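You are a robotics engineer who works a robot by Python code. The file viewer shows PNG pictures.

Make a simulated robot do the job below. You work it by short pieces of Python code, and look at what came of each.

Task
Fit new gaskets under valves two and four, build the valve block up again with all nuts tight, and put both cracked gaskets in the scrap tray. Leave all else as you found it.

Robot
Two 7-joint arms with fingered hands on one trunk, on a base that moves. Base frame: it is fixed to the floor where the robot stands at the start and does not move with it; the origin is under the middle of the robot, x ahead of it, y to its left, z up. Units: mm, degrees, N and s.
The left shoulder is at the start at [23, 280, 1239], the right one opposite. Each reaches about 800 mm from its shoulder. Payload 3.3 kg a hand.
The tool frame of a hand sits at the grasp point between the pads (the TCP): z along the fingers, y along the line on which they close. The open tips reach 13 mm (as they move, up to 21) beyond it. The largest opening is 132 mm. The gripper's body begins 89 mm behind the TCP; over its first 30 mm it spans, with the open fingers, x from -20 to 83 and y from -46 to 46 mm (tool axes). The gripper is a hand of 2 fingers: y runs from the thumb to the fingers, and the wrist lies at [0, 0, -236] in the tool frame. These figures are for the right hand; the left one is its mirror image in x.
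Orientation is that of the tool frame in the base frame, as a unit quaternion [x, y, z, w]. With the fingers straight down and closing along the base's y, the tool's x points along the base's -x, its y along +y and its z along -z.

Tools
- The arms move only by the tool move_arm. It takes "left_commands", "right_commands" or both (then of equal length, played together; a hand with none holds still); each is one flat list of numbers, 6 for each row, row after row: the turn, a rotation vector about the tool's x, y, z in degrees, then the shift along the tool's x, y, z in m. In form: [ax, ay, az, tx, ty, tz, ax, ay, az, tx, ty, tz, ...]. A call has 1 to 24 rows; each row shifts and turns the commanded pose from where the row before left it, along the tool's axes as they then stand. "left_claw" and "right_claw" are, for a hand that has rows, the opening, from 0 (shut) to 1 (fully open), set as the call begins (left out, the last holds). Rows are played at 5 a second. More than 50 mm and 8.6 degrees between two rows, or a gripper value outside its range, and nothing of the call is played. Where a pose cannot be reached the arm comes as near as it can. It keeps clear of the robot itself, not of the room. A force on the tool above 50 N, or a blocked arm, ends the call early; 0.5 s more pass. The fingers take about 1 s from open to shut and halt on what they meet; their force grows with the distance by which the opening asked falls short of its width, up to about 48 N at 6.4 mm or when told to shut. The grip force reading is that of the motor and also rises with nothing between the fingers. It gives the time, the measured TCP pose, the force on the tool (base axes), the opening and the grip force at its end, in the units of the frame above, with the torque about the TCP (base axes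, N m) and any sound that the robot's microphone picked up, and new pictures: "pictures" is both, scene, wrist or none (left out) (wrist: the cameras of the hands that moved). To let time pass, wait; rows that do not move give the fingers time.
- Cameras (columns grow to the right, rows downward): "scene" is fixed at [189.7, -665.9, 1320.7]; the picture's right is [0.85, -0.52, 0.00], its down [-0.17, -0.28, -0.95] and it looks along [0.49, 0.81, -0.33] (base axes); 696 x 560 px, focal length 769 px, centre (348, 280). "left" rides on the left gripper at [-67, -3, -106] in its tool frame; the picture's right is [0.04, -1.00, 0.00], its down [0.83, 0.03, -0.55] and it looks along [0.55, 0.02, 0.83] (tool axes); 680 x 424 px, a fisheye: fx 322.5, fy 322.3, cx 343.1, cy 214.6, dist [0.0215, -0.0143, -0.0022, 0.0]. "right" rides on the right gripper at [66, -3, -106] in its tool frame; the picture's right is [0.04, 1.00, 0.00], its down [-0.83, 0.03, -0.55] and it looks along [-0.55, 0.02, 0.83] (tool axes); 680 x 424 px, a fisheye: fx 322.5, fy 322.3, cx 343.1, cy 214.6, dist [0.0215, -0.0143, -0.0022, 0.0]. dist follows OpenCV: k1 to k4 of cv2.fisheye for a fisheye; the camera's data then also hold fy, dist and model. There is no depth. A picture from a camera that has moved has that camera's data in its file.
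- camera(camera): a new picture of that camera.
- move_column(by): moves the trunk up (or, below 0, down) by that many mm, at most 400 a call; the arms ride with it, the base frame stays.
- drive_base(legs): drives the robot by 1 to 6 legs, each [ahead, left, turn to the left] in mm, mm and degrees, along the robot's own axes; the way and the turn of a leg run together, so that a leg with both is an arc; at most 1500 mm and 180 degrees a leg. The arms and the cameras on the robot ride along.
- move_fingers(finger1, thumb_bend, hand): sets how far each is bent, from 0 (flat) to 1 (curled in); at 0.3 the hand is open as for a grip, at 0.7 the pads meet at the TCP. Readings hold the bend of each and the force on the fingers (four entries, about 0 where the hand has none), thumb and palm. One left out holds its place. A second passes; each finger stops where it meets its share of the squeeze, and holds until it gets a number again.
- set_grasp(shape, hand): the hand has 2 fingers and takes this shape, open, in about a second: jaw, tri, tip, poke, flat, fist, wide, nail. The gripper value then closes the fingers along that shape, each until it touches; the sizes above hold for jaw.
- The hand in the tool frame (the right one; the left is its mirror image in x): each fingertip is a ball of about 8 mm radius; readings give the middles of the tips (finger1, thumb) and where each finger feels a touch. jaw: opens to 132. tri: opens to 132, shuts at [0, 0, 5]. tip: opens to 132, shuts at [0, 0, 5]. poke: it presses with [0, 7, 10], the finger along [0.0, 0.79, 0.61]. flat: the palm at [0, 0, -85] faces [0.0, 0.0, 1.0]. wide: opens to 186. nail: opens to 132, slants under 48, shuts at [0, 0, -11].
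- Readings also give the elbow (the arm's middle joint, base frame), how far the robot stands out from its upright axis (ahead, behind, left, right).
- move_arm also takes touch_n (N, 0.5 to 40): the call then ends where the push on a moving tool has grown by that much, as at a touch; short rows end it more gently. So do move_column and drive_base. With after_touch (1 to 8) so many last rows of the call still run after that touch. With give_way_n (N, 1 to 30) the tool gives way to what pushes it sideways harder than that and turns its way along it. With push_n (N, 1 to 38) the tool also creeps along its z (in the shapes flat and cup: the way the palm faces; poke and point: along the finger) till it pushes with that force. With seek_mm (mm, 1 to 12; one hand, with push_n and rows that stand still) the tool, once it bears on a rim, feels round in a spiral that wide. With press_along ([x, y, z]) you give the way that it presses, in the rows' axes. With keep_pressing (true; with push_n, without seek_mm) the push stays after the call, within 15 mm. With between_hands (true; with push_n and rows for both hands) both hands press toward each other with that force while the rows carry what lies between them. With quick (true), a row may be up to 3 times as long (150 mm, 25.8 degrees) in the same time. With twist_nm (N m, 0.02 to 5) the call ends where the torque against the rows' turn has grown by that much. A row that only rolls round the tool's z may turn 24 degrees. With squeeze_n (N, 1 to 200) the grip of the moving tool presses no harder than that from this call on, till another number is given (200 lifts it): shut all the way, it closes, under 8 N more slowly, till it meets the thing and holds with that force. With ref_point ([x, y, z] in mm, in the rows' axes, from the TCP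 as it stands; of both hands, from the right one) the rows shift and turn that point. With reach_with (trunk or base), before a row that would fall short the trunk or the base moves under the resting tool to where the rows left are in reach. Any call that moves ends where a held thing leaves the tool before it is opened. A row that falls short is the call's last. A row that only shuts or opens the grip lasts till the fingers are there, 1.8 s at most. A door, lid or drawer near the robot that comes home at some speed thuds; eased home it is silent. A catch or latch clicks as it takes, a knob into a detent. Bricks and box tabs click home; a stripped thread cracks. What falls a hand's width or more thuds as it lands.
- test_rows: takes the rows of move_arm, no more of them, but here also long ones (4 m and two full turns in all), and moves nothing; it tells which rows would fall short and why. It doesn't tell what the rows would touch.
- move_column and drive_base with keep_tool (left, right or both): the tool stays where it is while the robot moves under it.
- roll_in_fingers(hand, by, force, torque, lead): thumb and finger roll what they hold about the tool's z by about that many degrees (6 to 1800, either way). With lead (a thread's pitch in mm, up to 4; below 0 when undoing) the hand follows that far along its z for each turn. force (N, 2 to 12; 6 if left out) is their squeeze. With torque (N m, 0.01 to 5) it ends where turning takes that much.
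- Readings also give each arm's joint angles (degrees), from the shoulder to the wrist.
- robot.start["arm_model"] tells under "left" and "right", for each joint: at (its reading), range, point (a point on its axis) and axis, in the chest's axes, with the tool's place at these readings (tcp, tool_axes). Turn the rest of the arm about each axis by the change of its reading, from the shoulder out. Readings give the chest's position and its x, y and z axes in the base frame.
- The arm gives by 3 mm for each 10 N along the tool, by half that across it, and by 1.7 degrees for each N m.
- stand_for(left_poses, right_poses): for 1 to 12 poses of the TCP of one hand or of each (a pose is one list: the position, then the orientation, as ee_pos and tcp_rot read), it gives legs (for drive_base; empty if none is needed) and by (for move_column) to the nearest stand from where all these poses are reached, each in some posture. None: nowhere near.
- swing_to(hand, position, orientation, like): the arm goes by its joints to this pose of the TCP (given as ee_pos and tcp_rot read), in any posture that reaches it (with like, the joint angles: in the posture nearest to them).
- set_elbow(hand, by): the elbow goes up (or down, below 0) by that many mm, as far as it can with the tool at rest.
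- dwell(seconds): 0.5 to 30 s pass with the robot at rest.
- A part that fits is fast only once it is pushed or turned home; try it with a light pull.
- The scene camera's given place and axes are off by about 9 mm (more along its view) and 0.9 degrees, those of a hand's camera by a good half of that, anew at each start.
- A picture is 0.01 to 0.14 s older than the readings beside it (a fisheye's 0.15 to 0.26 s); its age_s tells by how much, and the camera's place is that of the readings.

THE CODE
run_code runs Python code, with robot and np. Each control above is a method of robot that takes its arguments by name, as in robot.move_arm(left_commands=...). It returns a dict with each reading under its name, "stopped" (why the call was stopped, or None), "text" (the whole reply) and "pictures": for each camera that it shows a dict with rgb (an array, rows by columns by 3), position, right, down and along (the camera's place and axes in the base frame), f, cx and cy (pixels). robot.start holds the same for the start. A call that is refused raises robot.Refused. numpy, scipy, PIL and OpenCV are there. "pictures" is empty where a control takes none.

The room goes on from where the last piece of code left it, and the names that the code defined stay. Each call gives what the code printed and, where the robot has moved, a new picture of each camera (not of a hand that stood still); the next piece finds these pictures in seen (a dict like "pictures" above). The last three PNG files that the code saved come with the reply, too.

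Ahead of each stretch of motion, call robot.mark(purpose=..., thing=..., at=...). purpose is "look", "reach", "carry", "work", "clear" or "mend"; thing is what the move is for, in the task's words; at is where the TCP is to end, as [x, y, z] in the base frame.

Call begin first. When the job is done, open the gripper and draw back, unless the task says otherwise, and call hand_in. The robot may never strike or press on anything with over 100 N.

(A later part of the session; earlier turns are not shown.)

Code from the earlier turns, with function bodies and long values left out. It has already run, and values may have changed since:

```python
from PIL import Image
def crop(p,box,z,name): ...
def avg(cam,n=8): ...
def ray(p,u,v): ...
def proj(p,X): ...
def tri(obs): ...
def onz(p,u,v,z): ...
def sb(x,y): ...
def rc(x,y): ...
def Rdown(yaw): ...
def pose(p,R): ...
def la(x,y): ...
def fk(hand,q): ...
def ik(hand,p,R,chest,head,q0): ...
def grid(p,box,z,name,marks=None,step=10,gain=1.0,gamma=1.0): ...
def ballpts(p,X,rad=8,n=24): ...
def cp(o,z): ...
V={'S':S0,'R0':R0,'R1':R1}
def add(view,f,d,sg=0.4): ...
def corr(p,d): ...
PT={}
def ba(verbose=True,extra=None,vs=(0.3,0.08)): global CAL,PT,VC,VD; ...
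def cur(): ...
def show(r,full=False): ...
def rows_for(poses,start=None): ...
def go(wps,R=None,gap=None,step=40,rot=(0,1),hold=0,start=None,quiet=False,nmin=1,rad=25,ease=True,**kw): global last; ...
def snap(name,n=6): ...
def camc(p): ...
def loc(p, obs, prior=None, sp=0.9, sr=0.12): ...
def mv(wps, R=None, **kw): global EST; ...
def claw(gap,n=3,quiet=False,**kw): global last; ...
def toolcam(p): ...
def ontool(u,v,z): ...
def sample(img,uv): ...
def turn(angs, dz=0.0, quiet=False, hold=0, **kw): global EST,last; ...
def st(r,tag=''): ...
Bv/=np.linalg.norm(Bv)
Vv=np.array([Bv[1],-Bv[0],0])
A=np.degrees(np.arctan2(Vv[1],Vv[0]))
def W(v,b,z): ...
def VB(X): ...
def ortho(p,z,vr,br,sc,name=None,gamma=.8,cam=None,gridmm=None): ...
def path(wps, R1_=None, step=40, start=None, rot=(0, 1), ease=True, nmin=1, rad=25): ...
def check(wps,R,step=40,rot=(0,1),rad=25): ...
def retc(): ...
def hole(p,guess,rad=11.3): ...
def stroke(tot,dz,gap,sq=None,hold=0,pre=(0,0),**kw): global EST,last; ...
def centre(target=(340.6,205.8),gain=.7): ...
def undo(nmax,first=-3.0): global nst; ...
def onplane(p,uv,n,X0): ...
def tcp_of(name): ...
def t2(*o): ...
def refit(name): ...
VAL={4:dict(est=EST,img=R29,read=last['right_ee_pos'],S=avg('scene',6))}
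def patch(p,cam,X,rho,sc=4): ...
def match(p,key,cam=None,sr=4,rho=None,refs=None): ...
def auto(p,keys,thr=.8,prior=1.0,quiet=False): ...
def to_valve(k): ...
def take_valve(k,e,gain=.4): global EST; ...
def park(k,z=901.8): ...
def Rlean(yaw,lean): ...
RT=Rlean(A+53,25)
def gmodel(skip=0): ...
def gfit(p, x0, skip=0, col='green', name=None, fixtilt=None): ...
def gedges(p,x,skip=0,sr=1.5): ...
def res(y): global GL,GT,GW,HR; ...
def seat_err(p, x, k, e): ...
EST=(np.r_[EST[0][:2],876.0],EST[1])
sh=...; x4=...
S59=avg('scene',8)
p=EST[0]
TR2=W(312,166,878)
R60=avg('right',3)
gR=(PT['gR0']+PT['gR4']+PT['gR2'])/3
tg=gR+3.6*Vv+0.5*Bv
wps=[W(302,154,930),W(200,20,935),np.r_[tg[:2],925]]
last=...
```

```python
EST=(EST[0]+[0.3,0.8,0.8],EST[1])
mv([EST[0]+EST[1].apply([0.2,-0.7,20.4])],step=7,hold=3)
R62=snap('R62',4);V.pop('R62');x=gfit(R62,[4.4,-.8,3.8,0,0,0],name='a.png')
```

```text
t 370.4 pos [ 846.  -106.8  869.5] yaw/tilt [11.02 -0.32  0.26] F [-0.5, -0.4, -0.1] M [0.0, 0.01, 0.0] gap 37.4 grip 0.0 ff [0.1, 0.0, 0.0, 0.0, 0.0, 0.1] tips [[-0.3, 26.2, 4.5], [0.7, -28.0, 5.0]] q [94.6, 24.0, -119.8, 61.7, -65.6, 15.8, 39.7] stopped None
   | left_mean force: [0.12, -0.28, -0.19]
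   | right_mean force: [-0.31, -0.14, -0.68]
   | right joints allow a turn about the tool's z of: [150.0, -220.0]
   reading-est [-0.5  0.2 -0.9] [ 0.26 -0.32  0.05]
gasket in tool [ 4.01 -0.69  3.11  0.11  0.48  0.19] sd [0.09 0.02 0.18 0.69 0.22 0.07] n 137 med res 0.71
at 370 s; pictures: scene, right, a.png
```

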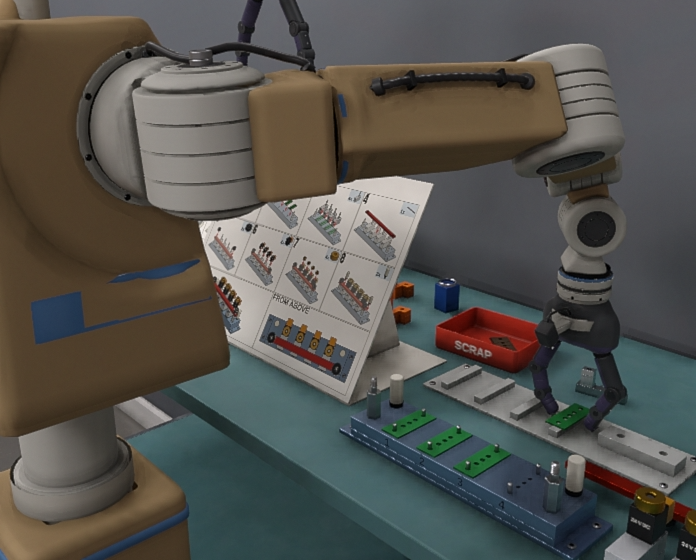

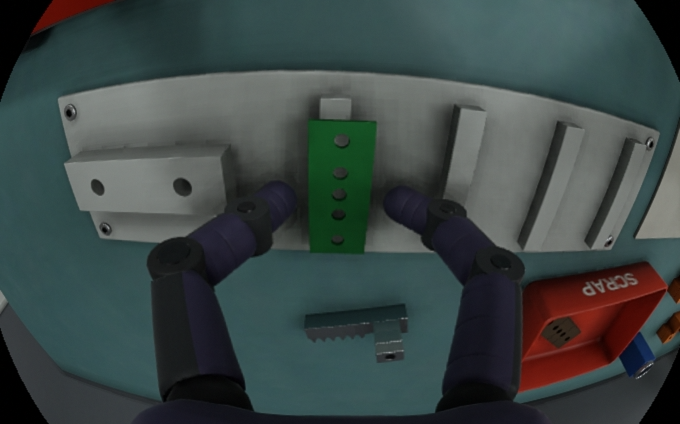

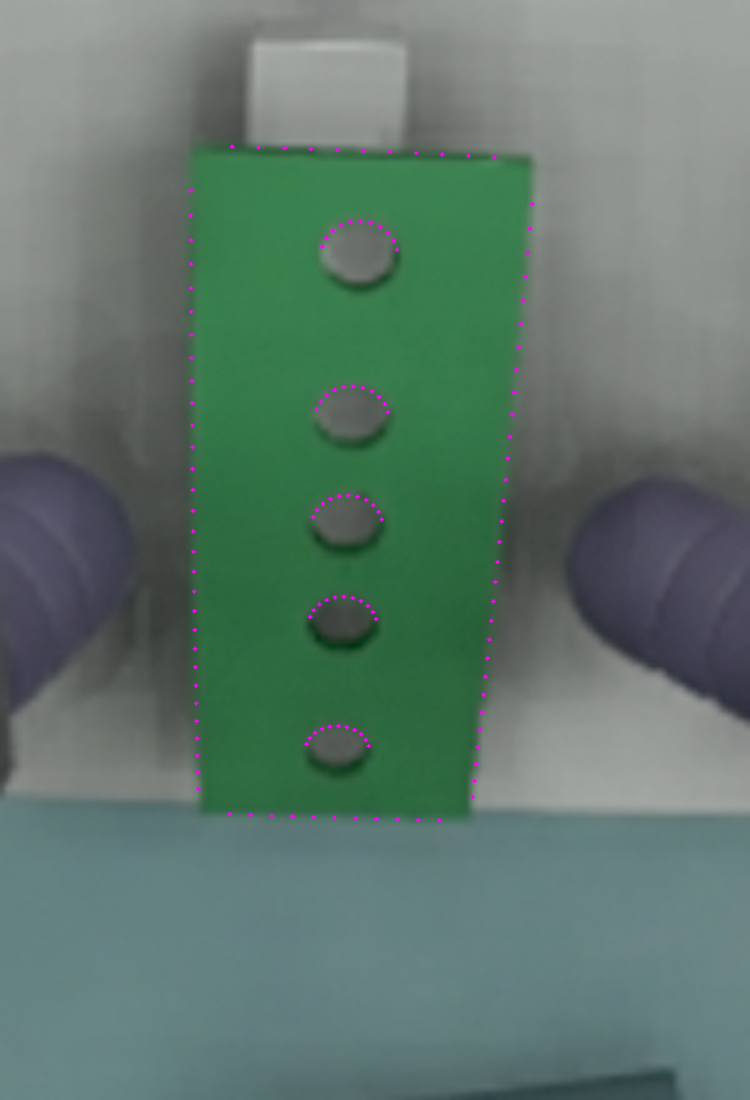

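```python
mv([EST[0]+[0,0,1.0]],gap=0,squeeze_n=13,hold=6)
R63=snap('R63',4);V.pop('R63');x=gfit(R63,[4,-.7,4,0,0,0],skip=14)
if 19<last['right_finger_gap']<27 and min(last['right_finger forces'][0],last['right_finger forces'][4])>6:
    tg=W(16.1+x[0]-0.4,-78.8-x[1],903)
    robot.mark(purpose="carry",thing="new gasket for valve four",at=[float(tg[0]),float(tg[1]),893.])
    p=EST[0]
    mv([np.r_[p[:2],942],np.r_[tg[:2],942],np.r_[tg[:2],925]],step=26,rad=25,quiet=True)
    mv([tg],step=7,hold=3,touch_n=2.5)
    R64=snap('R64',8);V.pop('R64');x=gfit(R64,x,skip=14,name='a.png')
    e=auto(R64,['d1f','d2f','d3f','d2r','mFR','scrR1','h1','h2'],thr=.72,prior=None)
    d=seat_err(R64,x,4,e)
    grid(R64,(140,80,660,300),3,'b.png',[proj(R64['cam'],PT[k]) for k in PT if k[0]=='d' and k[1]!='o'],gamma=.6)
```

```text
t 372.8 pos [ 847.1 -107.7  870.4] yaw/tilt [11.02 -0.32  0.26] F [0.2, -0.3, -0.1] M [0.04, -0.04, 0.02] gap 23.4 grip 12.7 ff [11.6, 0.1, 0.0, 0.0, 11.6, 0.1] tips [[-0.2, 18.0, 4.5], [-0.2, -19.1, 4.5]] q [94.8, 24.2, -119.7, 62.0, -65.8, 15.7, 39.7] stopped None
   | left_mean force: [-0.41, 0.17, -0.11]
   | right_mean force: [-0.06, -0.04, 0.11]
   | right_touch: [[-0.4, 12.7, 5.0], [0.1, -13.6, 4.4]]
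   | right joints allow a turn about the tool's z of: [150.0, -220.0]
   reading-est [ 0.6 -0.7 -1. ] [ 0.26 -0.32  0.05]
gasket in tool [ 3.57  0.49  3.94 -0.04 -0.03 -0.3 ] sd [0.1  0.02 0.21 0.67 0.23 0.06] n 109 med res 0.65
t 377.5 pos [ 685.3 -196.4  901.1] yaw/tilt [11.02 -0.32  0.26] F [0.2, 0.5, 0.1] M [0.01, 0.0, -0.02] gap 22.8 grip 13.6 ff [11.4, 0.0, 0.0, 0.0, 11.5, 0.0] tips [[-0.2, 18.0, 4.5], [-0.2, -19.1, 4.5]] q [107.3, 59.2, -121.5, 120.5, -70.6, -1.8, 58.1] stopped None
   | left_mean force: [0.06, 0.17, -0.13]
   | right_mean force: [0.17, -0.07, -0.34]
   | right_touch: [[-0.1, 13.1, 4.3], [0.3, -12.9, 3.6]]
   | right joints allow a turn about the tool's z of: [110.0, -230.0]
   reading-est [-0.1 -0.3 -1.9] [ 0.26 -0.32  0.05]
gasket in tool [ 3.93  0.49  3.22  0.24 -0.22 -0.26] sd [0.1  0.02 0.2  0.69 0.21 0.06] n 109 med res 0.61
   d1f [621.8 166.8] 0.85 [-1.3  0.9] R37
   d2f [558.4 156.4] 0.83 [-1.1  0.2] R37
   d3f [465.3 145.7] 0.78 [-0.8  0.3] R37
   d2r [529.5 234.6] 0.84 [-1.5  0.1] R37
   mFR [211.9 104.9] 0.56 [-0.5  0.2] R18
   scrR1 [210.2 118.4] 0.68 [-1.6 -0.3] R18
   h1 [320.  356.2] 0.97 [-0.3  0.5] R32
   h2 [260.6 353.1] 0.98 [-0.5  0.4] R17
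offset from reading [ 0.96  0.04 -0.19 -0.01 -0.04  0.09] res [-1.2  0.1  0.5  0.1 -0.1 -0.7  0.4  1.2  0.  -0.5  0.1 -0.1]
fit [ 20.1 -79.7 900.9] est [ 19.3 -79.3 903. ]
hole minus dowel tip [[-0.11 -0.63  4.55]
 [ 0.36 -0.21  5.6 ]]
at 378 s; pictures: scene, right, a.png, b.png
```

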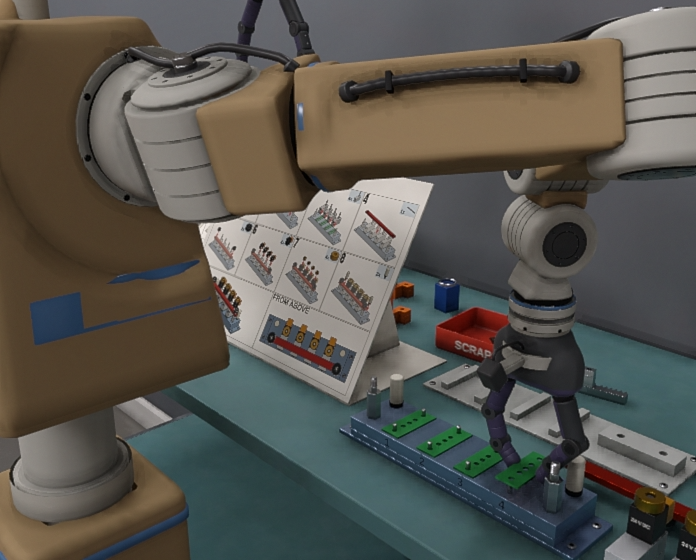

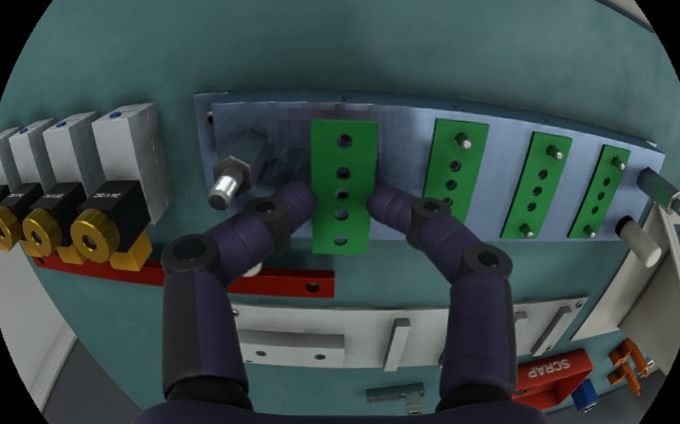

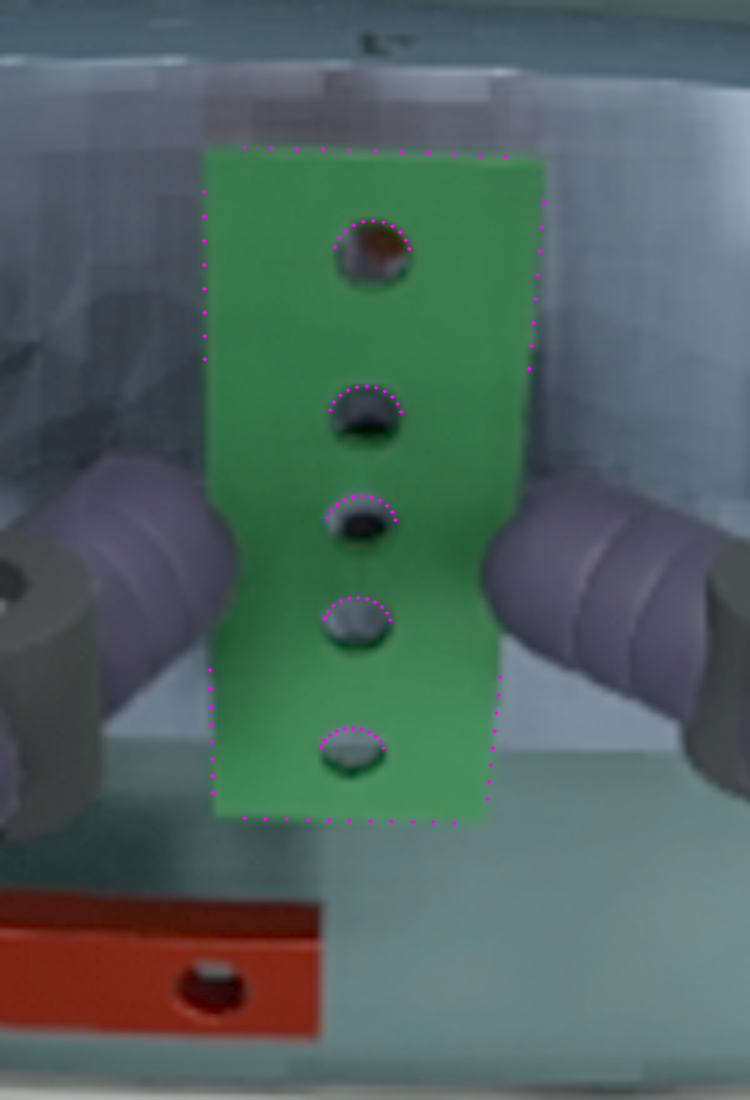

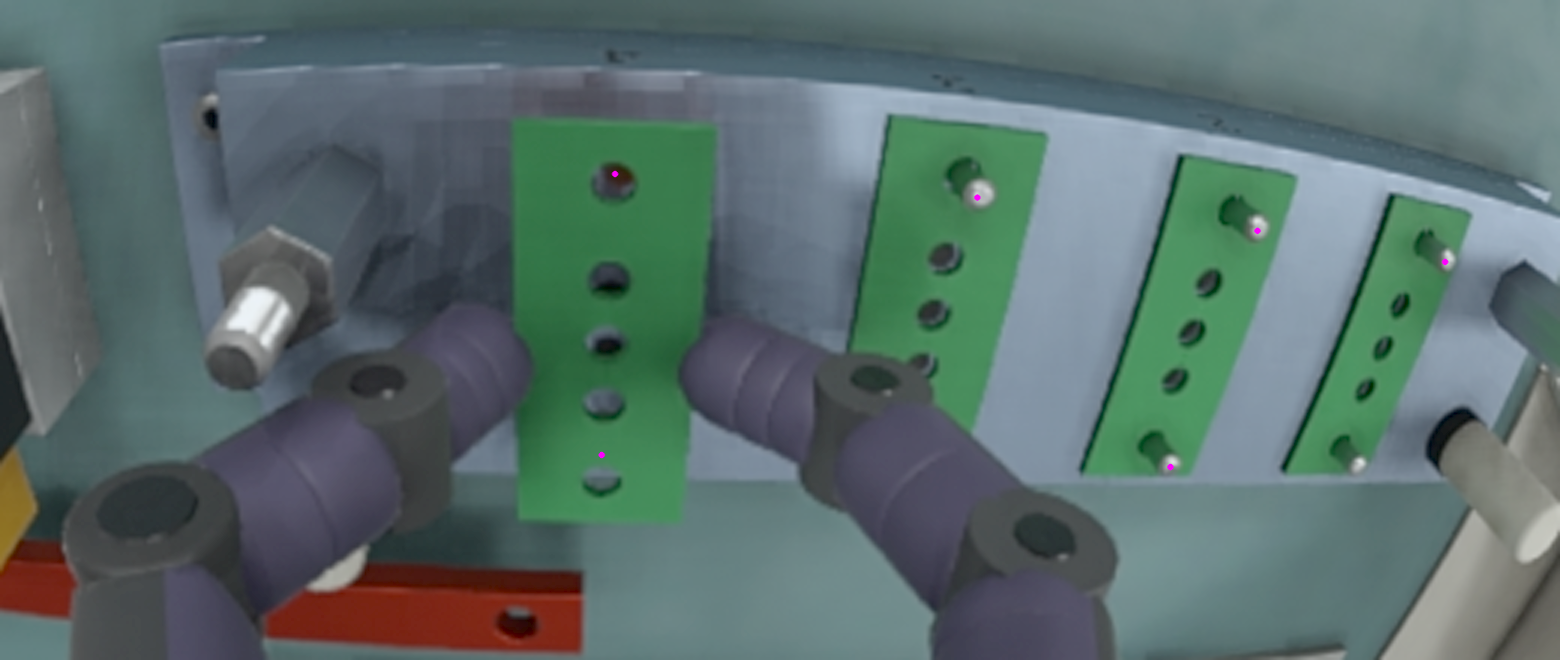

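```python
EST=(np.r_[EST[0][:2],901.2],EST[1])
mv([EST[0]+0.5*Bv-0.1*Vv-[0,0,6.0]],step=2.2,hold=3)
R65=snap('R65',8);V.pop('R65');x=gfit(R65,x,skip=14)
e=auto(R65,['d1f','d2f','d3f','d2r','h1','h2'],thr=.72,prior=None,quiet=True);d=seat_err(R65,x,4,e)
grid(R65,(295,110,395,265),7,'a.png',gamma=.6)
S65=avg('scene',8);grid(S65,(480,440,590,520),10,'b.png',gamma=.6);
```

```text
t 379.0 pos [ 684.6 -196.6  895.9] yaw/tilt [11.02 -0.32  0.26] F [1.8, -1.2, 2.3] M [-0.01, -0.01, 0.04] gap 23.2 grip 12.7 ff [11.4, 0.0, 0.0, 0.0, 12.3, 0.0] tips [[0.0, 17.9, 3.9], [-0.2, -19.1, 4.5]] q [106.2, 59.0, -121.6, 120.1, -69.8, -2.7, 57.9] stopped None
   | left_mean force: [-0.07, -0.32, 0.15]
   | right_mean force: [0.91, -0.69, 2.46]
   | right_touch: [[-0.1, 12.2, 3.7], [0.0, -13.1, 4.3]]
   | right joints allow a turn about the tool's z of: [110.0, -230.0]
   reading-est [-0.6 -1.   0.7] [ 0.26 -0.32  0.05]
gasket in tool [ 3.74  0.44  2.46  1.37  0.74 -0.31] sd [0.1  0.02 0.21 0.61 0.21 0.07] n 109 med res 0.68
offset from reading [-0.87  0.17 -0.12  0.02 -0.07  0.06] res [-1.4  0.1  0.6 -0.1  0.4 -0.6  0.4  0.7 -0.2 -0.1 -0.4 -0. ]
fit [ 17.6 -79.3 895.8] est [ 19.2 -78.8 895.2]
hole minus dowel tip [[-2.46 -0.32  0.6 ]
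 [-1.99  0.13  0.84]]
at 379 s; pictures: scene, right, a.png, b.png
```

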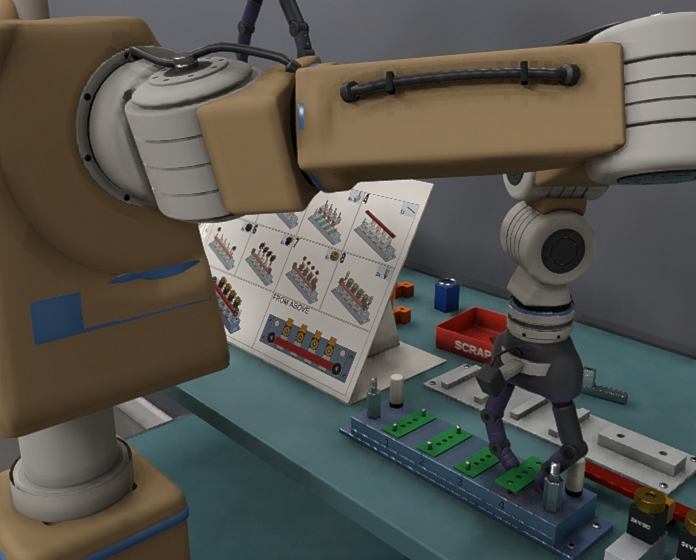

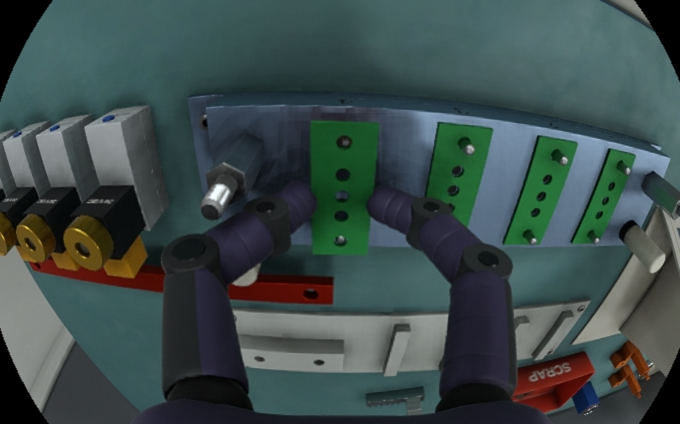

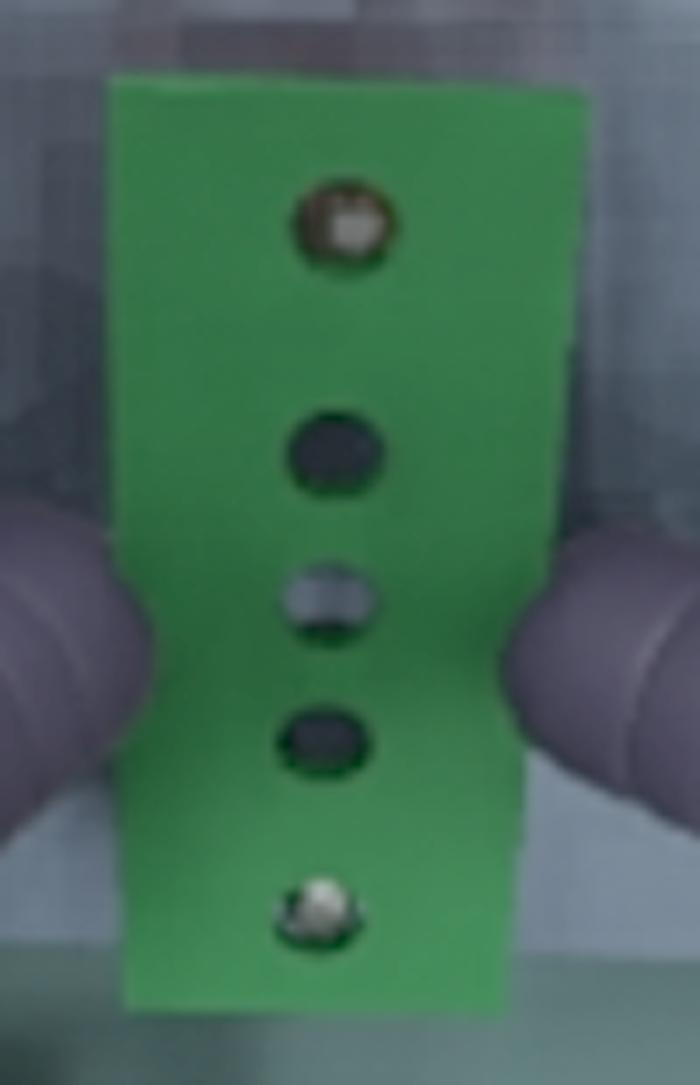

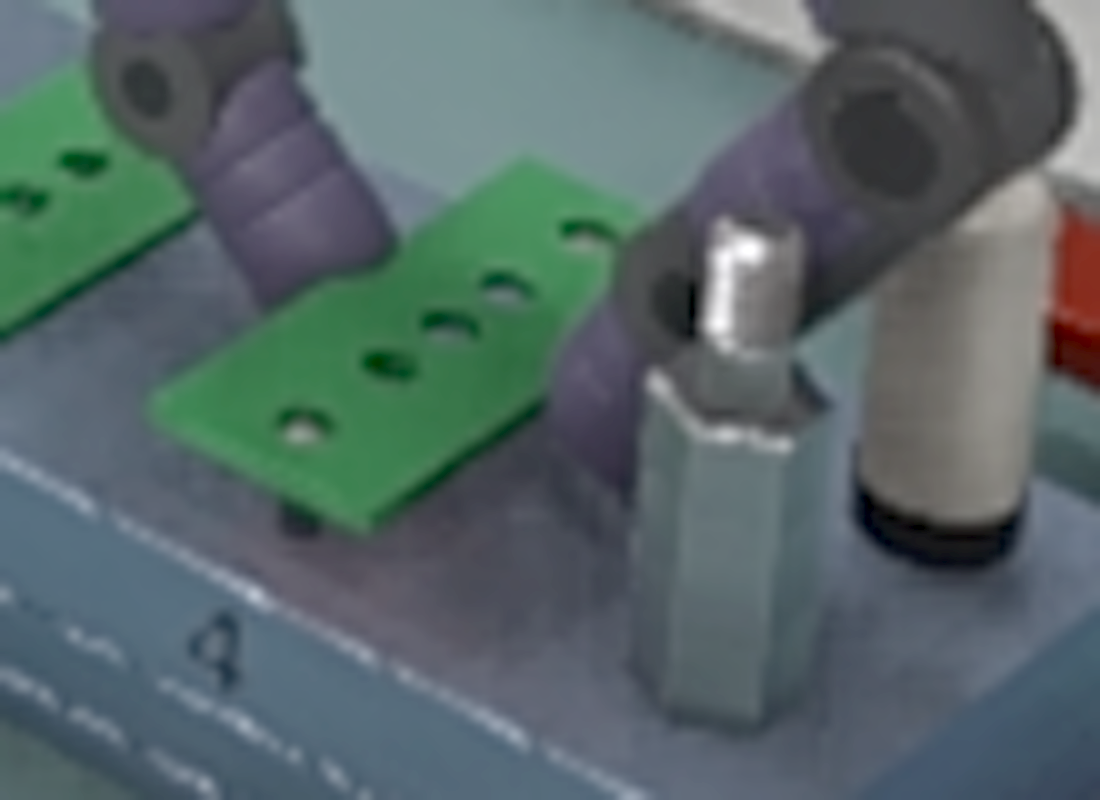

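```python
print(EST[0], VB(EST[0]), x)
print(last['text'])
```

```text
[ 685.19338711 -195.60516534  895.2       ] [ 19.16995133 -78.78587599 895.2       ] [ 3.74325631  0.4380122   2.4552416   1.36976994  0.73755504 -0.3124944 ]
t: 379.0
left_ee_pos: [670.2, 306.7, 1255.3]
left_tcp_rot: [-0.09, 0.996, 0.001, -0.001]
left_contact_force: [0.3, -0.1, -0.5]
left_mean force: [-0.07, -0.32, 0.15]
left_moment: [0.02, 0.0, -0.02]
left_finger_gap: 131.9
left_finger_force: 0.0
left_shape: jaw
left_bend: [0.3, 0.3]
left_finger forces: [0.1, 0.1, 0.0, 0.0, 0.0, 0.1]
left_fingertips: [[-0.5, 72.7, 4.9], [0.2, -74.5, 5.2]]
left_joint angles: [154.4, -9.9, -141.4, 66.1, -72.5, 80.4, -123.5]
left_elbow: [440.5, 351.2, 1484.6]
right_ee_pos: [684.6, -196.6, 895.9]
right_tcp_rot: [-0.096, 0.995, 0.002, 0.003]
right_contact_force: [1.8, -1.2, 2.3]
right_mean force: [0.91, -0.69, 2.46]
right_moment: [-0.01, -0.01, 0.04]
right_finger_gap: 23.2
right_finger_force: 12.7
right_shape: jaw
right_bend: [0.64, 0.63]
right_finger forces: [11.4, 0.0, 0.0, 0.0, 12.3, 0.0]
right_fingertips: [[0.0, 17.9, 3.9], [-0.2, -19.1, 4.5]]
right_touch: [[-0.1, 12.2, 3.7], [0.0, -13.1, 4.3]]
right_joint angles: [106.2, 59.0, -121.6, 120.1, -69.8, -2.7, 57.9]
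right_elbow: [592.2, -361.6, 1272.3]
right joints allow a turn about the tool's z of: [110.0, -230.0]
trunk travel left (down, up): [-524.0, 237.0]
robot x, y, heading: [311.6, 111.4, 10.6]
stands out: [481.0, 284.0, 338.0, 591.0]
chest position: [317.3, 111.6, 1242.0]
chest axes: [[0.9837, 0.1788, -0.0181], [-0.1788, 0.9839, 0.0017], [0.0181, 0.0016, 0.9998]]
at 379 s; pictures: none, as the robot has not moved
```

```python
import inspect
R=snap('tmp',8);V.pop('tmp')
x=gfit(R,x,skip=14)
e=auto(R,['d1f','d2f','d3f','d2r','h1','h2'],thr=.72,prior=None)
seat_err(R,x,4,e)
grid(R,(295,110,395,265),6,'a.png',[proj(R['cam'],PT['d4f']),proj(R['cam'],PT['d4r'])],gamma=.6)
S=avg('scene',8)
grid(S,(480,440,590,520),8,'b.png',gamma=.7)
Image.fromarray(R['rgb']).save('c.png')
```

```text
gasket in tool [ 3.76  0.44  2.43  0.42  0.67 -0.37] sd [0.1  0.02 0.2  0.68 0.2  0.06] n 109 med res 0.65
   d1f [627.1 171.2] 0.83 [0.6 0.7] R37
   d2f [563.5 161.2] 0.84 [ 0.8 -0.2] R37
   d3f [468.3 150.5] 0.8 [ 1.  -0.2] R37
   d2r [532.9 240.9] 0.83 [ 0.6 -0.2] R37
   h1 [319.1 361.7] 0.96 [1.3 0.2] R0
   h2 [259.1 358.6] 0.98 [1.2 0.2] R17
offset from reading [-0.87  0.16 -0.12  0.02 -0.07  0.06] res [-1.4  0.1  0.6 -0.1  0.4 -0.6  0.4  0.7 -0.2 -0.1 -0.4 -0. ]
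fit [ 17.6 -79.3 895.8] est [ 19.2 -78.8 895.2]
hole minus dowel tip [[-2.47 -0.31  0.59]
 [-2.01  0.19  0.89]]
at 379 s; pictures: a.png, b.png, c.png
```

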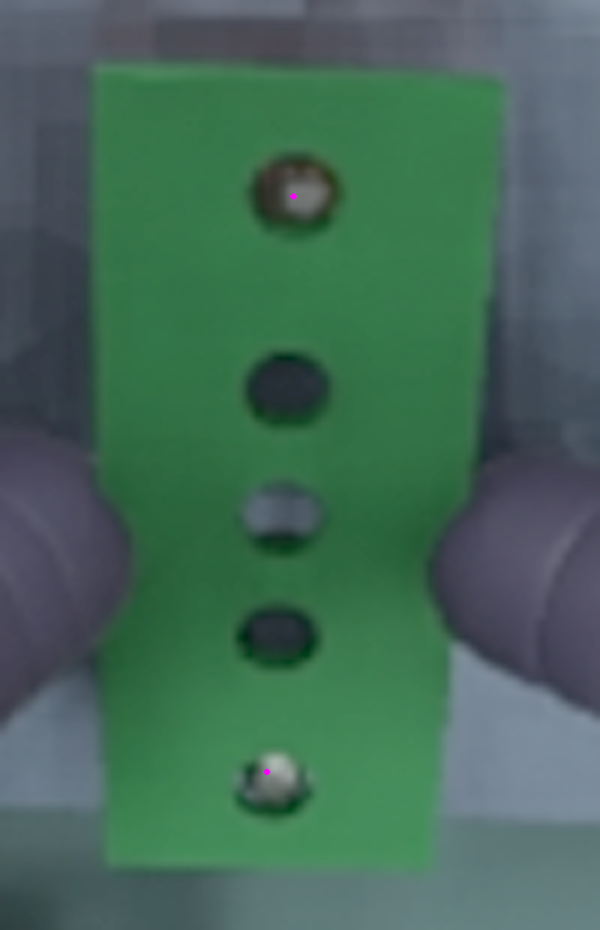

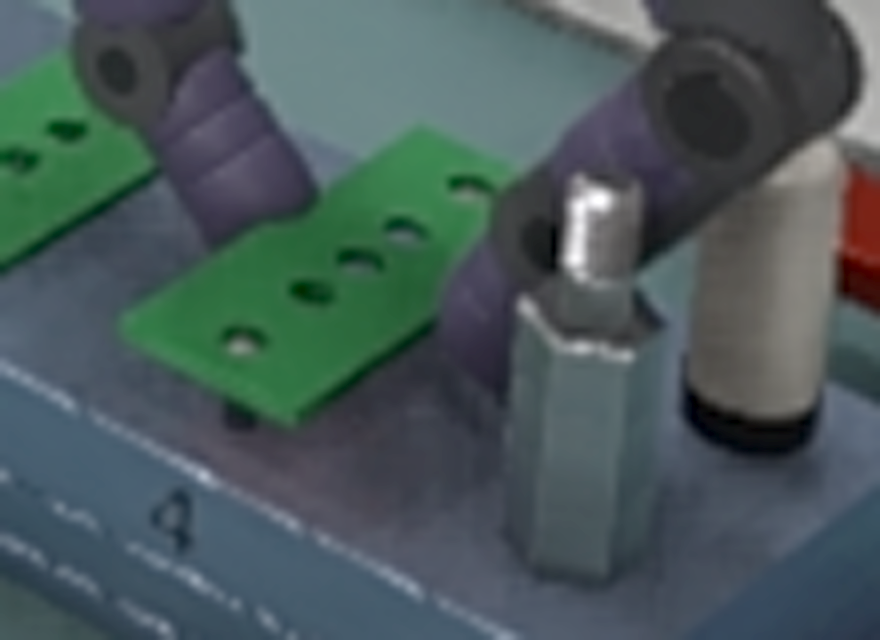

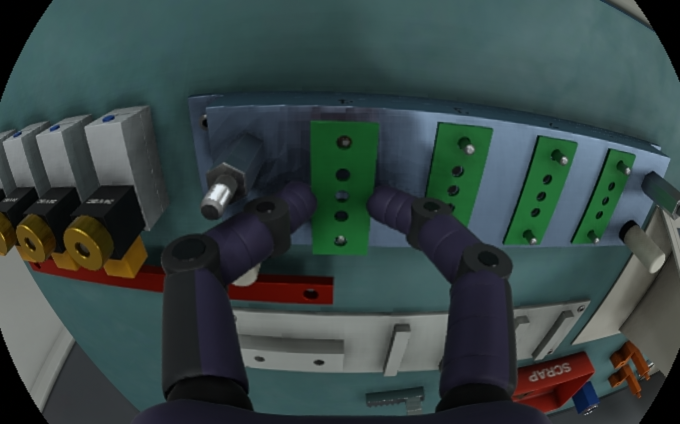

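```python
tgt=EST[0]+1.2*Vv+0.4*Bv
robot.mark(purpose="carry",thing="new gasket for valve four",at=list(map(float,tgt+[0,0,-2.5])))
r=mv([EST[0]+[0,0,.9]+.4*Vv,tgt+[0,0,.9],tgt+[0,0,-.3]],step=1.2,hold=3)
R=snap('tmp',6);V.pop('tmp')
x=gfit(R,x,skip=14)
e=auto(R,['d1f','d2f','d3f','d2r','h1','h2'],thr=.72,prior=None,quiet=True)
seat_err(R,x,4,e)
grid(R,(295,110,395,265),6,'a.png',gamma=.6)
S=avg('scene',6)
grid(S,(480,440,590,520),8,'b.png',gamma=.7)
```

```text
t 380.5 pos [ 686.9 -195.2  895.1] yaw/tilt [10.91 -0.32  0.26] F [-0.8, -2.0, 0.2] M [-0.04, -0.01, -0.02] gap 23.1 grip 13.1 ff [11.1, 0.0, 0.0, 0.0, 12.3, 0.0] tips [[0.0, 17.9, 3.9], [-0.2, -19.1, 4.5]] q [106.0, 58.5, -121.5, 119.6, -69.7, -2.5, 58.0] stopped None
   | left_mean force: [0.09, -0.26, 0.24]
   | right_mean force: [-0.96, -1.6, 0.56]
   | right_touch: [[0.0, 12.5, 4.2], [-0.4, -12.7, 3.9]]
   | right joints allow a turn about the tool's z of: [110.0, -230.0]
   reading-est [ 0.6 -0.2  0.2] [ 0.26 -0.32 -0.06]
gasket in tool [ 4.31  0.22  2.92  0.87 -0.96  0.06] sd [0.11 0.02 0.22 0.58 0.22 0.06] n 109 med res 0.62
offset from reading [-0.02  1.14  0.38 -0.01 -0.02  0.09] res [-1.5  0.1  0.5  0.2  0.2 -0.3  1.2  0.6 -0.2 -0.2 -0.3 -0.2]
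fit [ 21.1 -77.6 895.5] est [ 20.4 -78.4 894.9]
hole minus dowel tip [[ 0.59  1.42 -0.88]
 [ 1.04  1.47  0.79]]
at 381 s; pictures: scene, a.png, b.png
```

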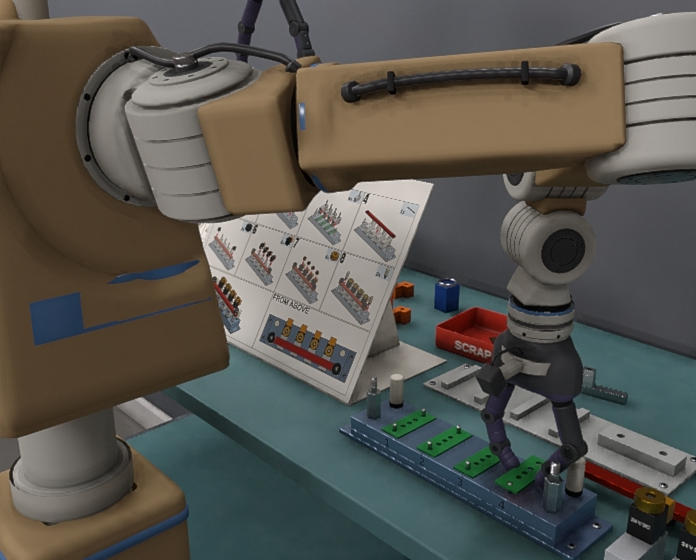

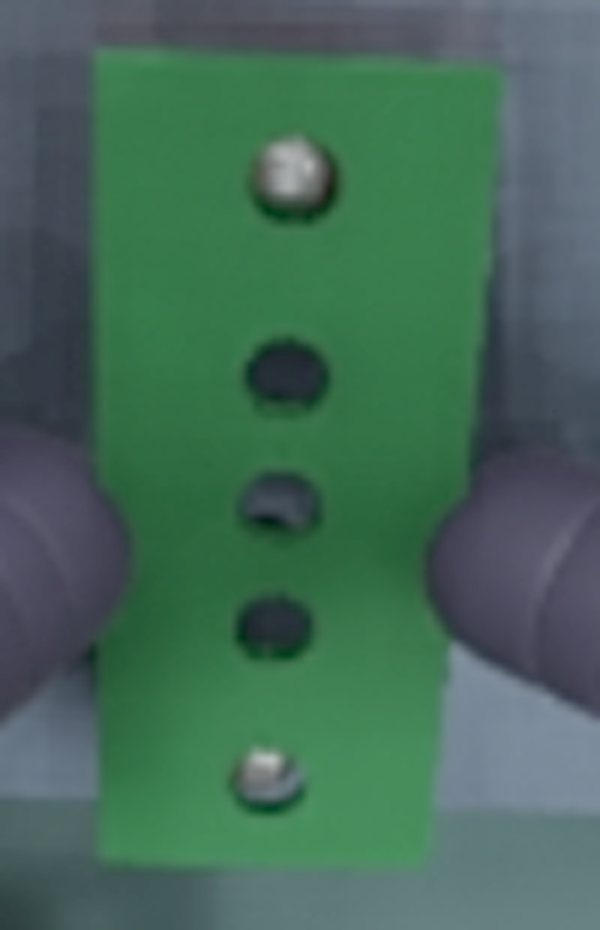

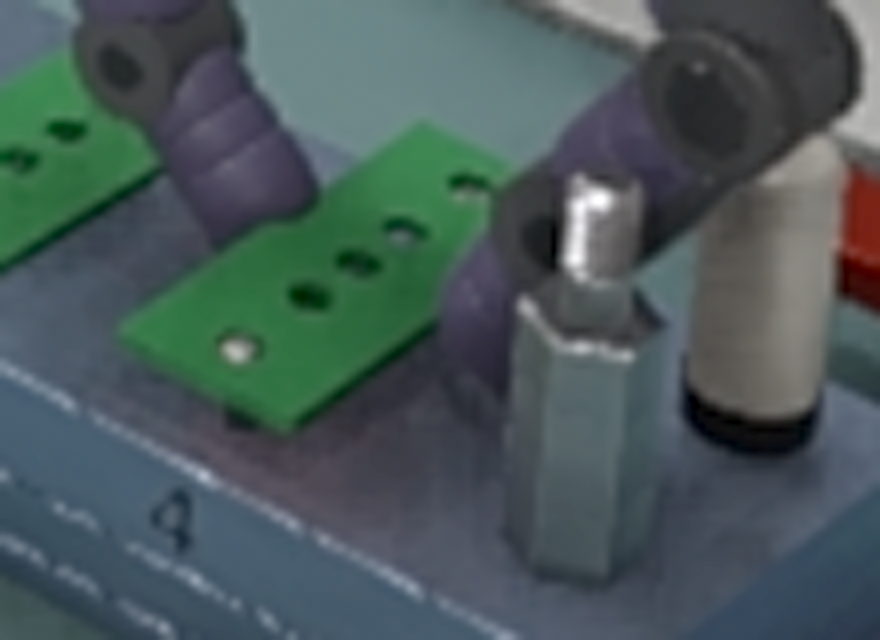

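```python
r=mv([EST[0]-.35*Vv-.45*Bv+[0,0,-2.2]],step=1.1,hold=3)
R=snap('tmp',6);V.pop('tmp')
x=gfit(R,x,skip=14)
e=auto(R,['d1f','d2f','d3f','d2r','h1','h2'],thr=.72,prior=None,quiet=True)
seat_err(R,x,4,e)
grid(R,(295,110,395,265),6,'a.png',gamma=.6)
S=avg('scene',6)
grid(S,(480,440,590,520),8,'b.png',gamma=.7)
```

```text
t 382.0 pos [ 686.2 -195.5  893.9] yaw/tilt [11.02 -0.33  0.15] F [0.7, 0.2, 2.2] M [-0.05, 0.0, 0.03] gap 23.1 grip 13.0 ff [12.1, 0.1, 0.0, 0.1, 14.2, 0.0] tips [[0.0, 17.9, 3.9], [-0.2, -19.1, 4.5]] q [105.8, 58.9, -121.6, 119.9, -69.6, -2.9, 57.7] stopped None
   | left_mean force: [0.25, -0.11, -0.1]
   | right_mean force: [0.56, 0.3, 2.01]
   | right_touch: [[0.0, 12.7, 3.2], [0.1, -13.5, 5.9]]
   | right joints allow a turn about the tool's z of: [110.0, -230.0]
   reading-est [ 0.2 -0.   1.2] [ 0.15 -0.33  0.05]
gasket in tool [ 4.09  0.36  2.84 -0.02  0.06 -0.28] sd [0.11 0.02 0.23 0.71 0.23 0.07] n 109 med res 0.65
offset from reading [ 0.38  0.58 -0.24  0.01 -0.11  0.13] res [-1.8 -0.2  0.6  0.2  0.8 -0.6  0.4  1.1 -0.7 -0.5 -0.  -0.2]
fit [ 20.7 -78.4 893.7] est [ 20.  -78.8 892.7]
hole minus dowel tip [[ 0.31  0.59 -2.2 ]
 [ 0.78  1.02 -1.39]]
at 382 s; pictures: scene, a.png, b.png
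```

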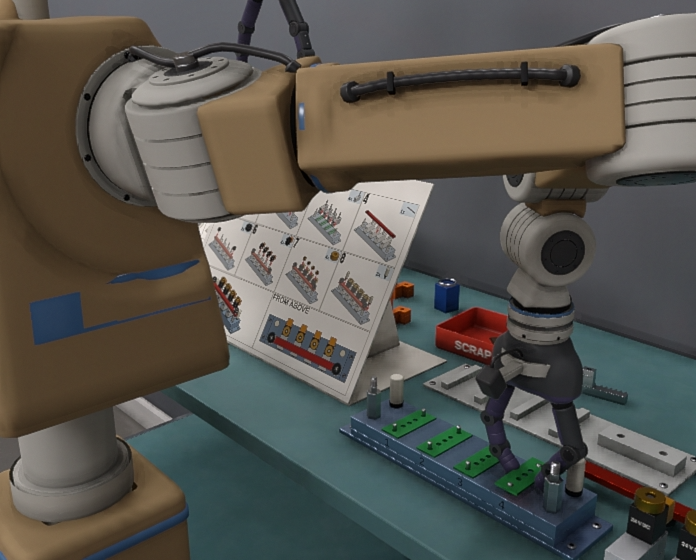

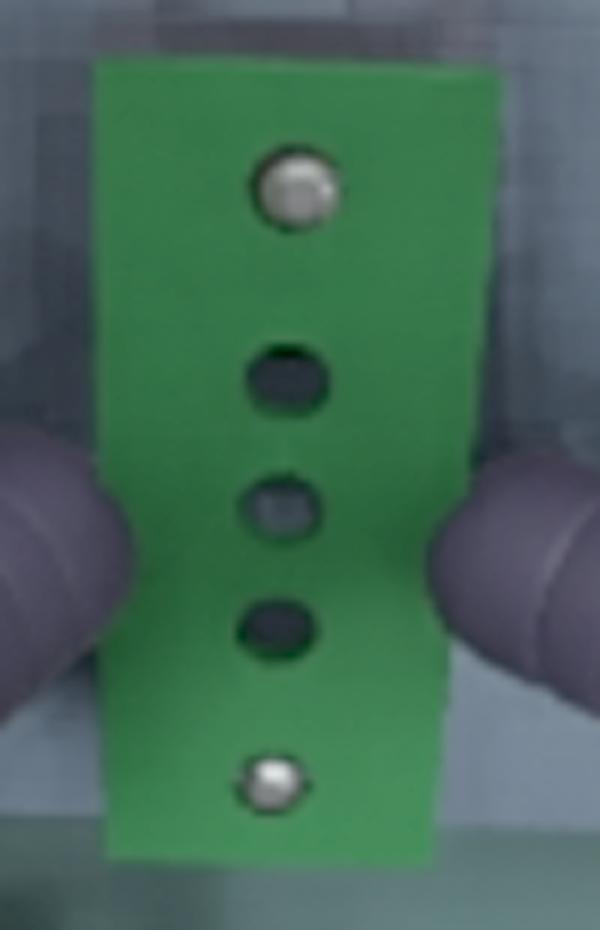

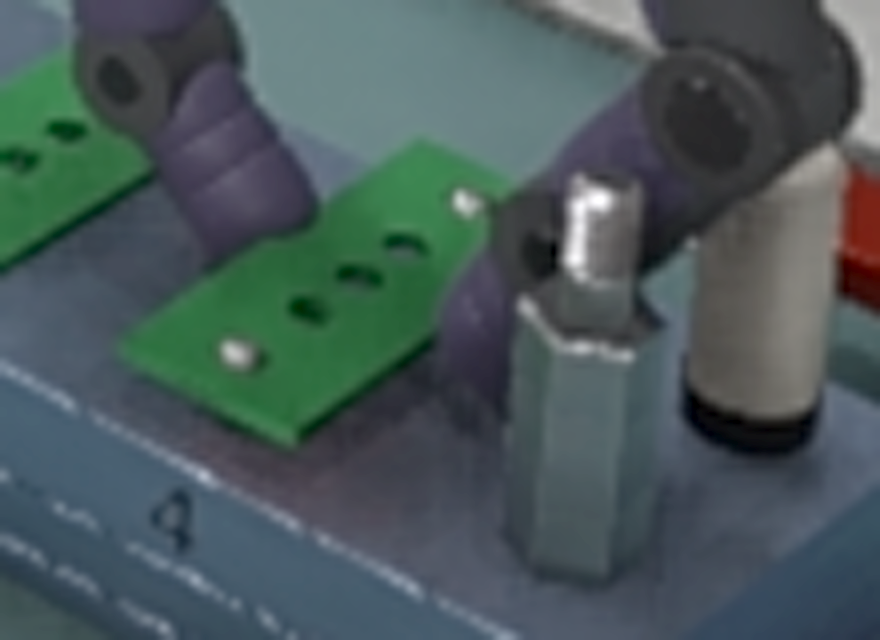

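```python
robot.mark(purpose="clear",thing="new gasket for valve four",at=list(map(float,W(20,-78.8,950))))
r=mv([EST[0]+[0,0,1.5]],gap=35,step=.5,hold=2)
R=snap('tmp',6);V.pop('tmp')
grid(R,(280,100,410,275),5,'a.png',gamma=.6)
S=avg('scene',6)
grid(S,(440,420,600,530),6,'b.png',gamma=.7)
```

```text
t 384.2 pos [ 686.4 -195.1  894.4] yaw/tilt [11.02 -0.32  0.26] F [-0.1, 1.0, 0.6] M [0.04, 0.01, 0.02] gap 35.6 grip 0.0 ff [0.4, 0.0, 0.0, 0.1, 0.0, 0.0] tips [[0.6, 25.5, 4.7], [-0.2, -26.1, 5.2]] q [105.8, 58.8, -121.4, 119.8, -69.7, -2.8, 57.8] stopped None
   | left_mean force: [0.39, 0.16, -0.42]
   | right_mean force: [-0.04, -0.19, 0.19]
   | right_touch: [[4.3, 25.3, 15.1], -]
   | right joints allow a turn about the tool's z of: [110.0, -230.0]
   reading-est [0.4 0.4 0.2] [ 0.26 -0.32  0.05]
at 384 s; pictures: scene, right, a.png, b.png
```

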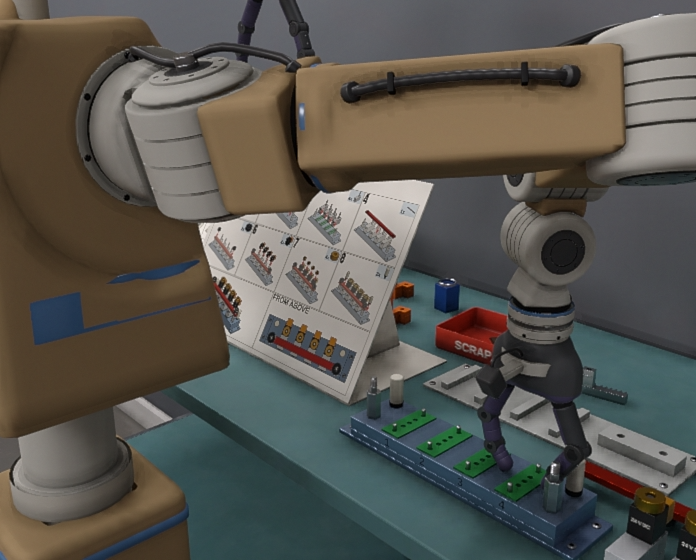

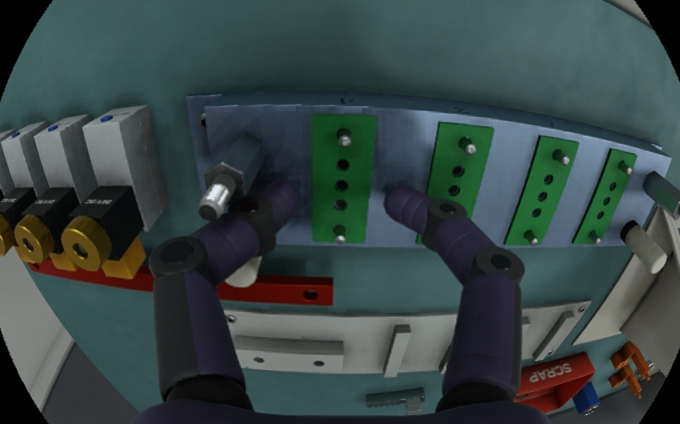

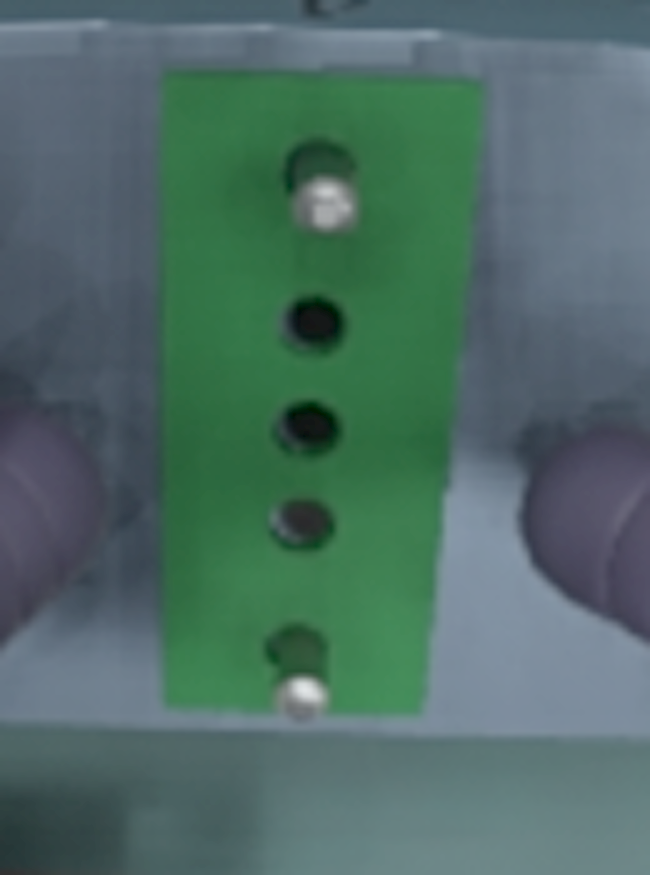

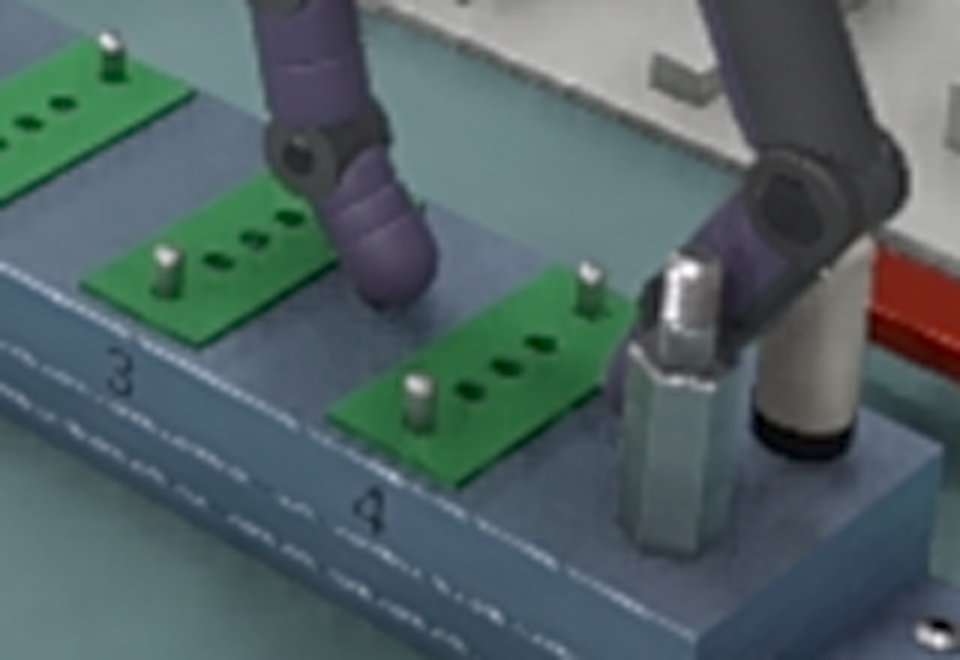

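```python
for k in VAL:
    v=VAL[k];print(k,{a:(type(b).__name__) for a,b in v.items()})
    print(' est',VB(v['est'][0]).round(1) if isinstance(v['est'],tuple) else v['est'],' park',VB(v['park'][0]).round(1) if isinstance(v['park'],tuple) else v['park'], 'read', v['read'] if not isinstance(v['read'],dict) else VB(np.array(v['read']['right_ee_pos'])).round(1))
Image.fromarray(np.vstack([np.hstack([VAL[k]['img']['rgb'] for k in (1,2)]),np.hstack([VAL[k]['img']['rgb'] for k in (3,4)])])).save('a.png')
Image.fromarray(np.vstack([np.hstack([VAL[k]['park_img']['rgb'] for k in (1,2)]),np.hstack([VAL[k]['park_img']['rgb'] for k in (3,4)])])).save('b.png')
print([ (n,VB(p['tcp'][0]).round(0)) for n,p in V.items() if 'tcp' in p])
```

```text
4 {'est': 'tuple', 'img': 'dict', 'read': 'list', 'S': 'dict', 'park': 'tuple', 'park_img': 'dict'}
 est [ 39.2 -78.5 935. ]  park [  39.2 -335.   904.3] read [704.6, -191.1, 936.6]
3 {'est': 'tuple', 'img': 'dict', 'read': 'list', 'S': 'dict', 'park': 'tuple', 'park_img': 'dict'}
 est [ 39.2 -27.1 935. ]  park [  39.2 -290.   903. ] read [695.1, -141.4, 934.8]
2 {'est': 'tuple', 'img': 'dict', 'read': 'list', 'S': 'dict', 'park': 'tuple', 'park_img': 'dict'}
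 est [ 39.2  24.9 935. ]  park [  39.2 -245.   902.6] read [685.2, -89.1, 933.8]
1 {'est': 'tuple', 'img': 'dict', 'read': 'list', 'S': 'dict', 'park': 'tuple', 'park_img': 'dict'}
 est [ 39.2  76.9 935. ]  park [  39.2 -200.   901.8] read [676.7, -39.6, 934.6]
[('R0', array([-386.,  -17., 1154.])), ('R1', array([ -19.,   80., 1154.])), ('R2', array([ -2., 117., 979.])), ('R3', array([  1., 119., 940.])), ('R4', array([-46., 105., 943.])), ('R5', array([ -0., 118., 960.])), ('R6', array([  2., 120., 936.])), ('R17', array([  96., -185.,  869.])), ('R18', array([   2., -120.,  958.])), ('R21', array([  94., -245.,  866.])), ('R22', array([  1.,  -1., 967.])), ('R27', array([ 40., -79., 968.])), ('R32', array([ 39., -28., 967.])), ('R34', array([ 39.,  27., 969.])), ('R35', array([ 42.,  77., 967.])), ('R37', array([ 16.,  25., 914.]))]
at 384 s; pictures: a.png, b.png
```

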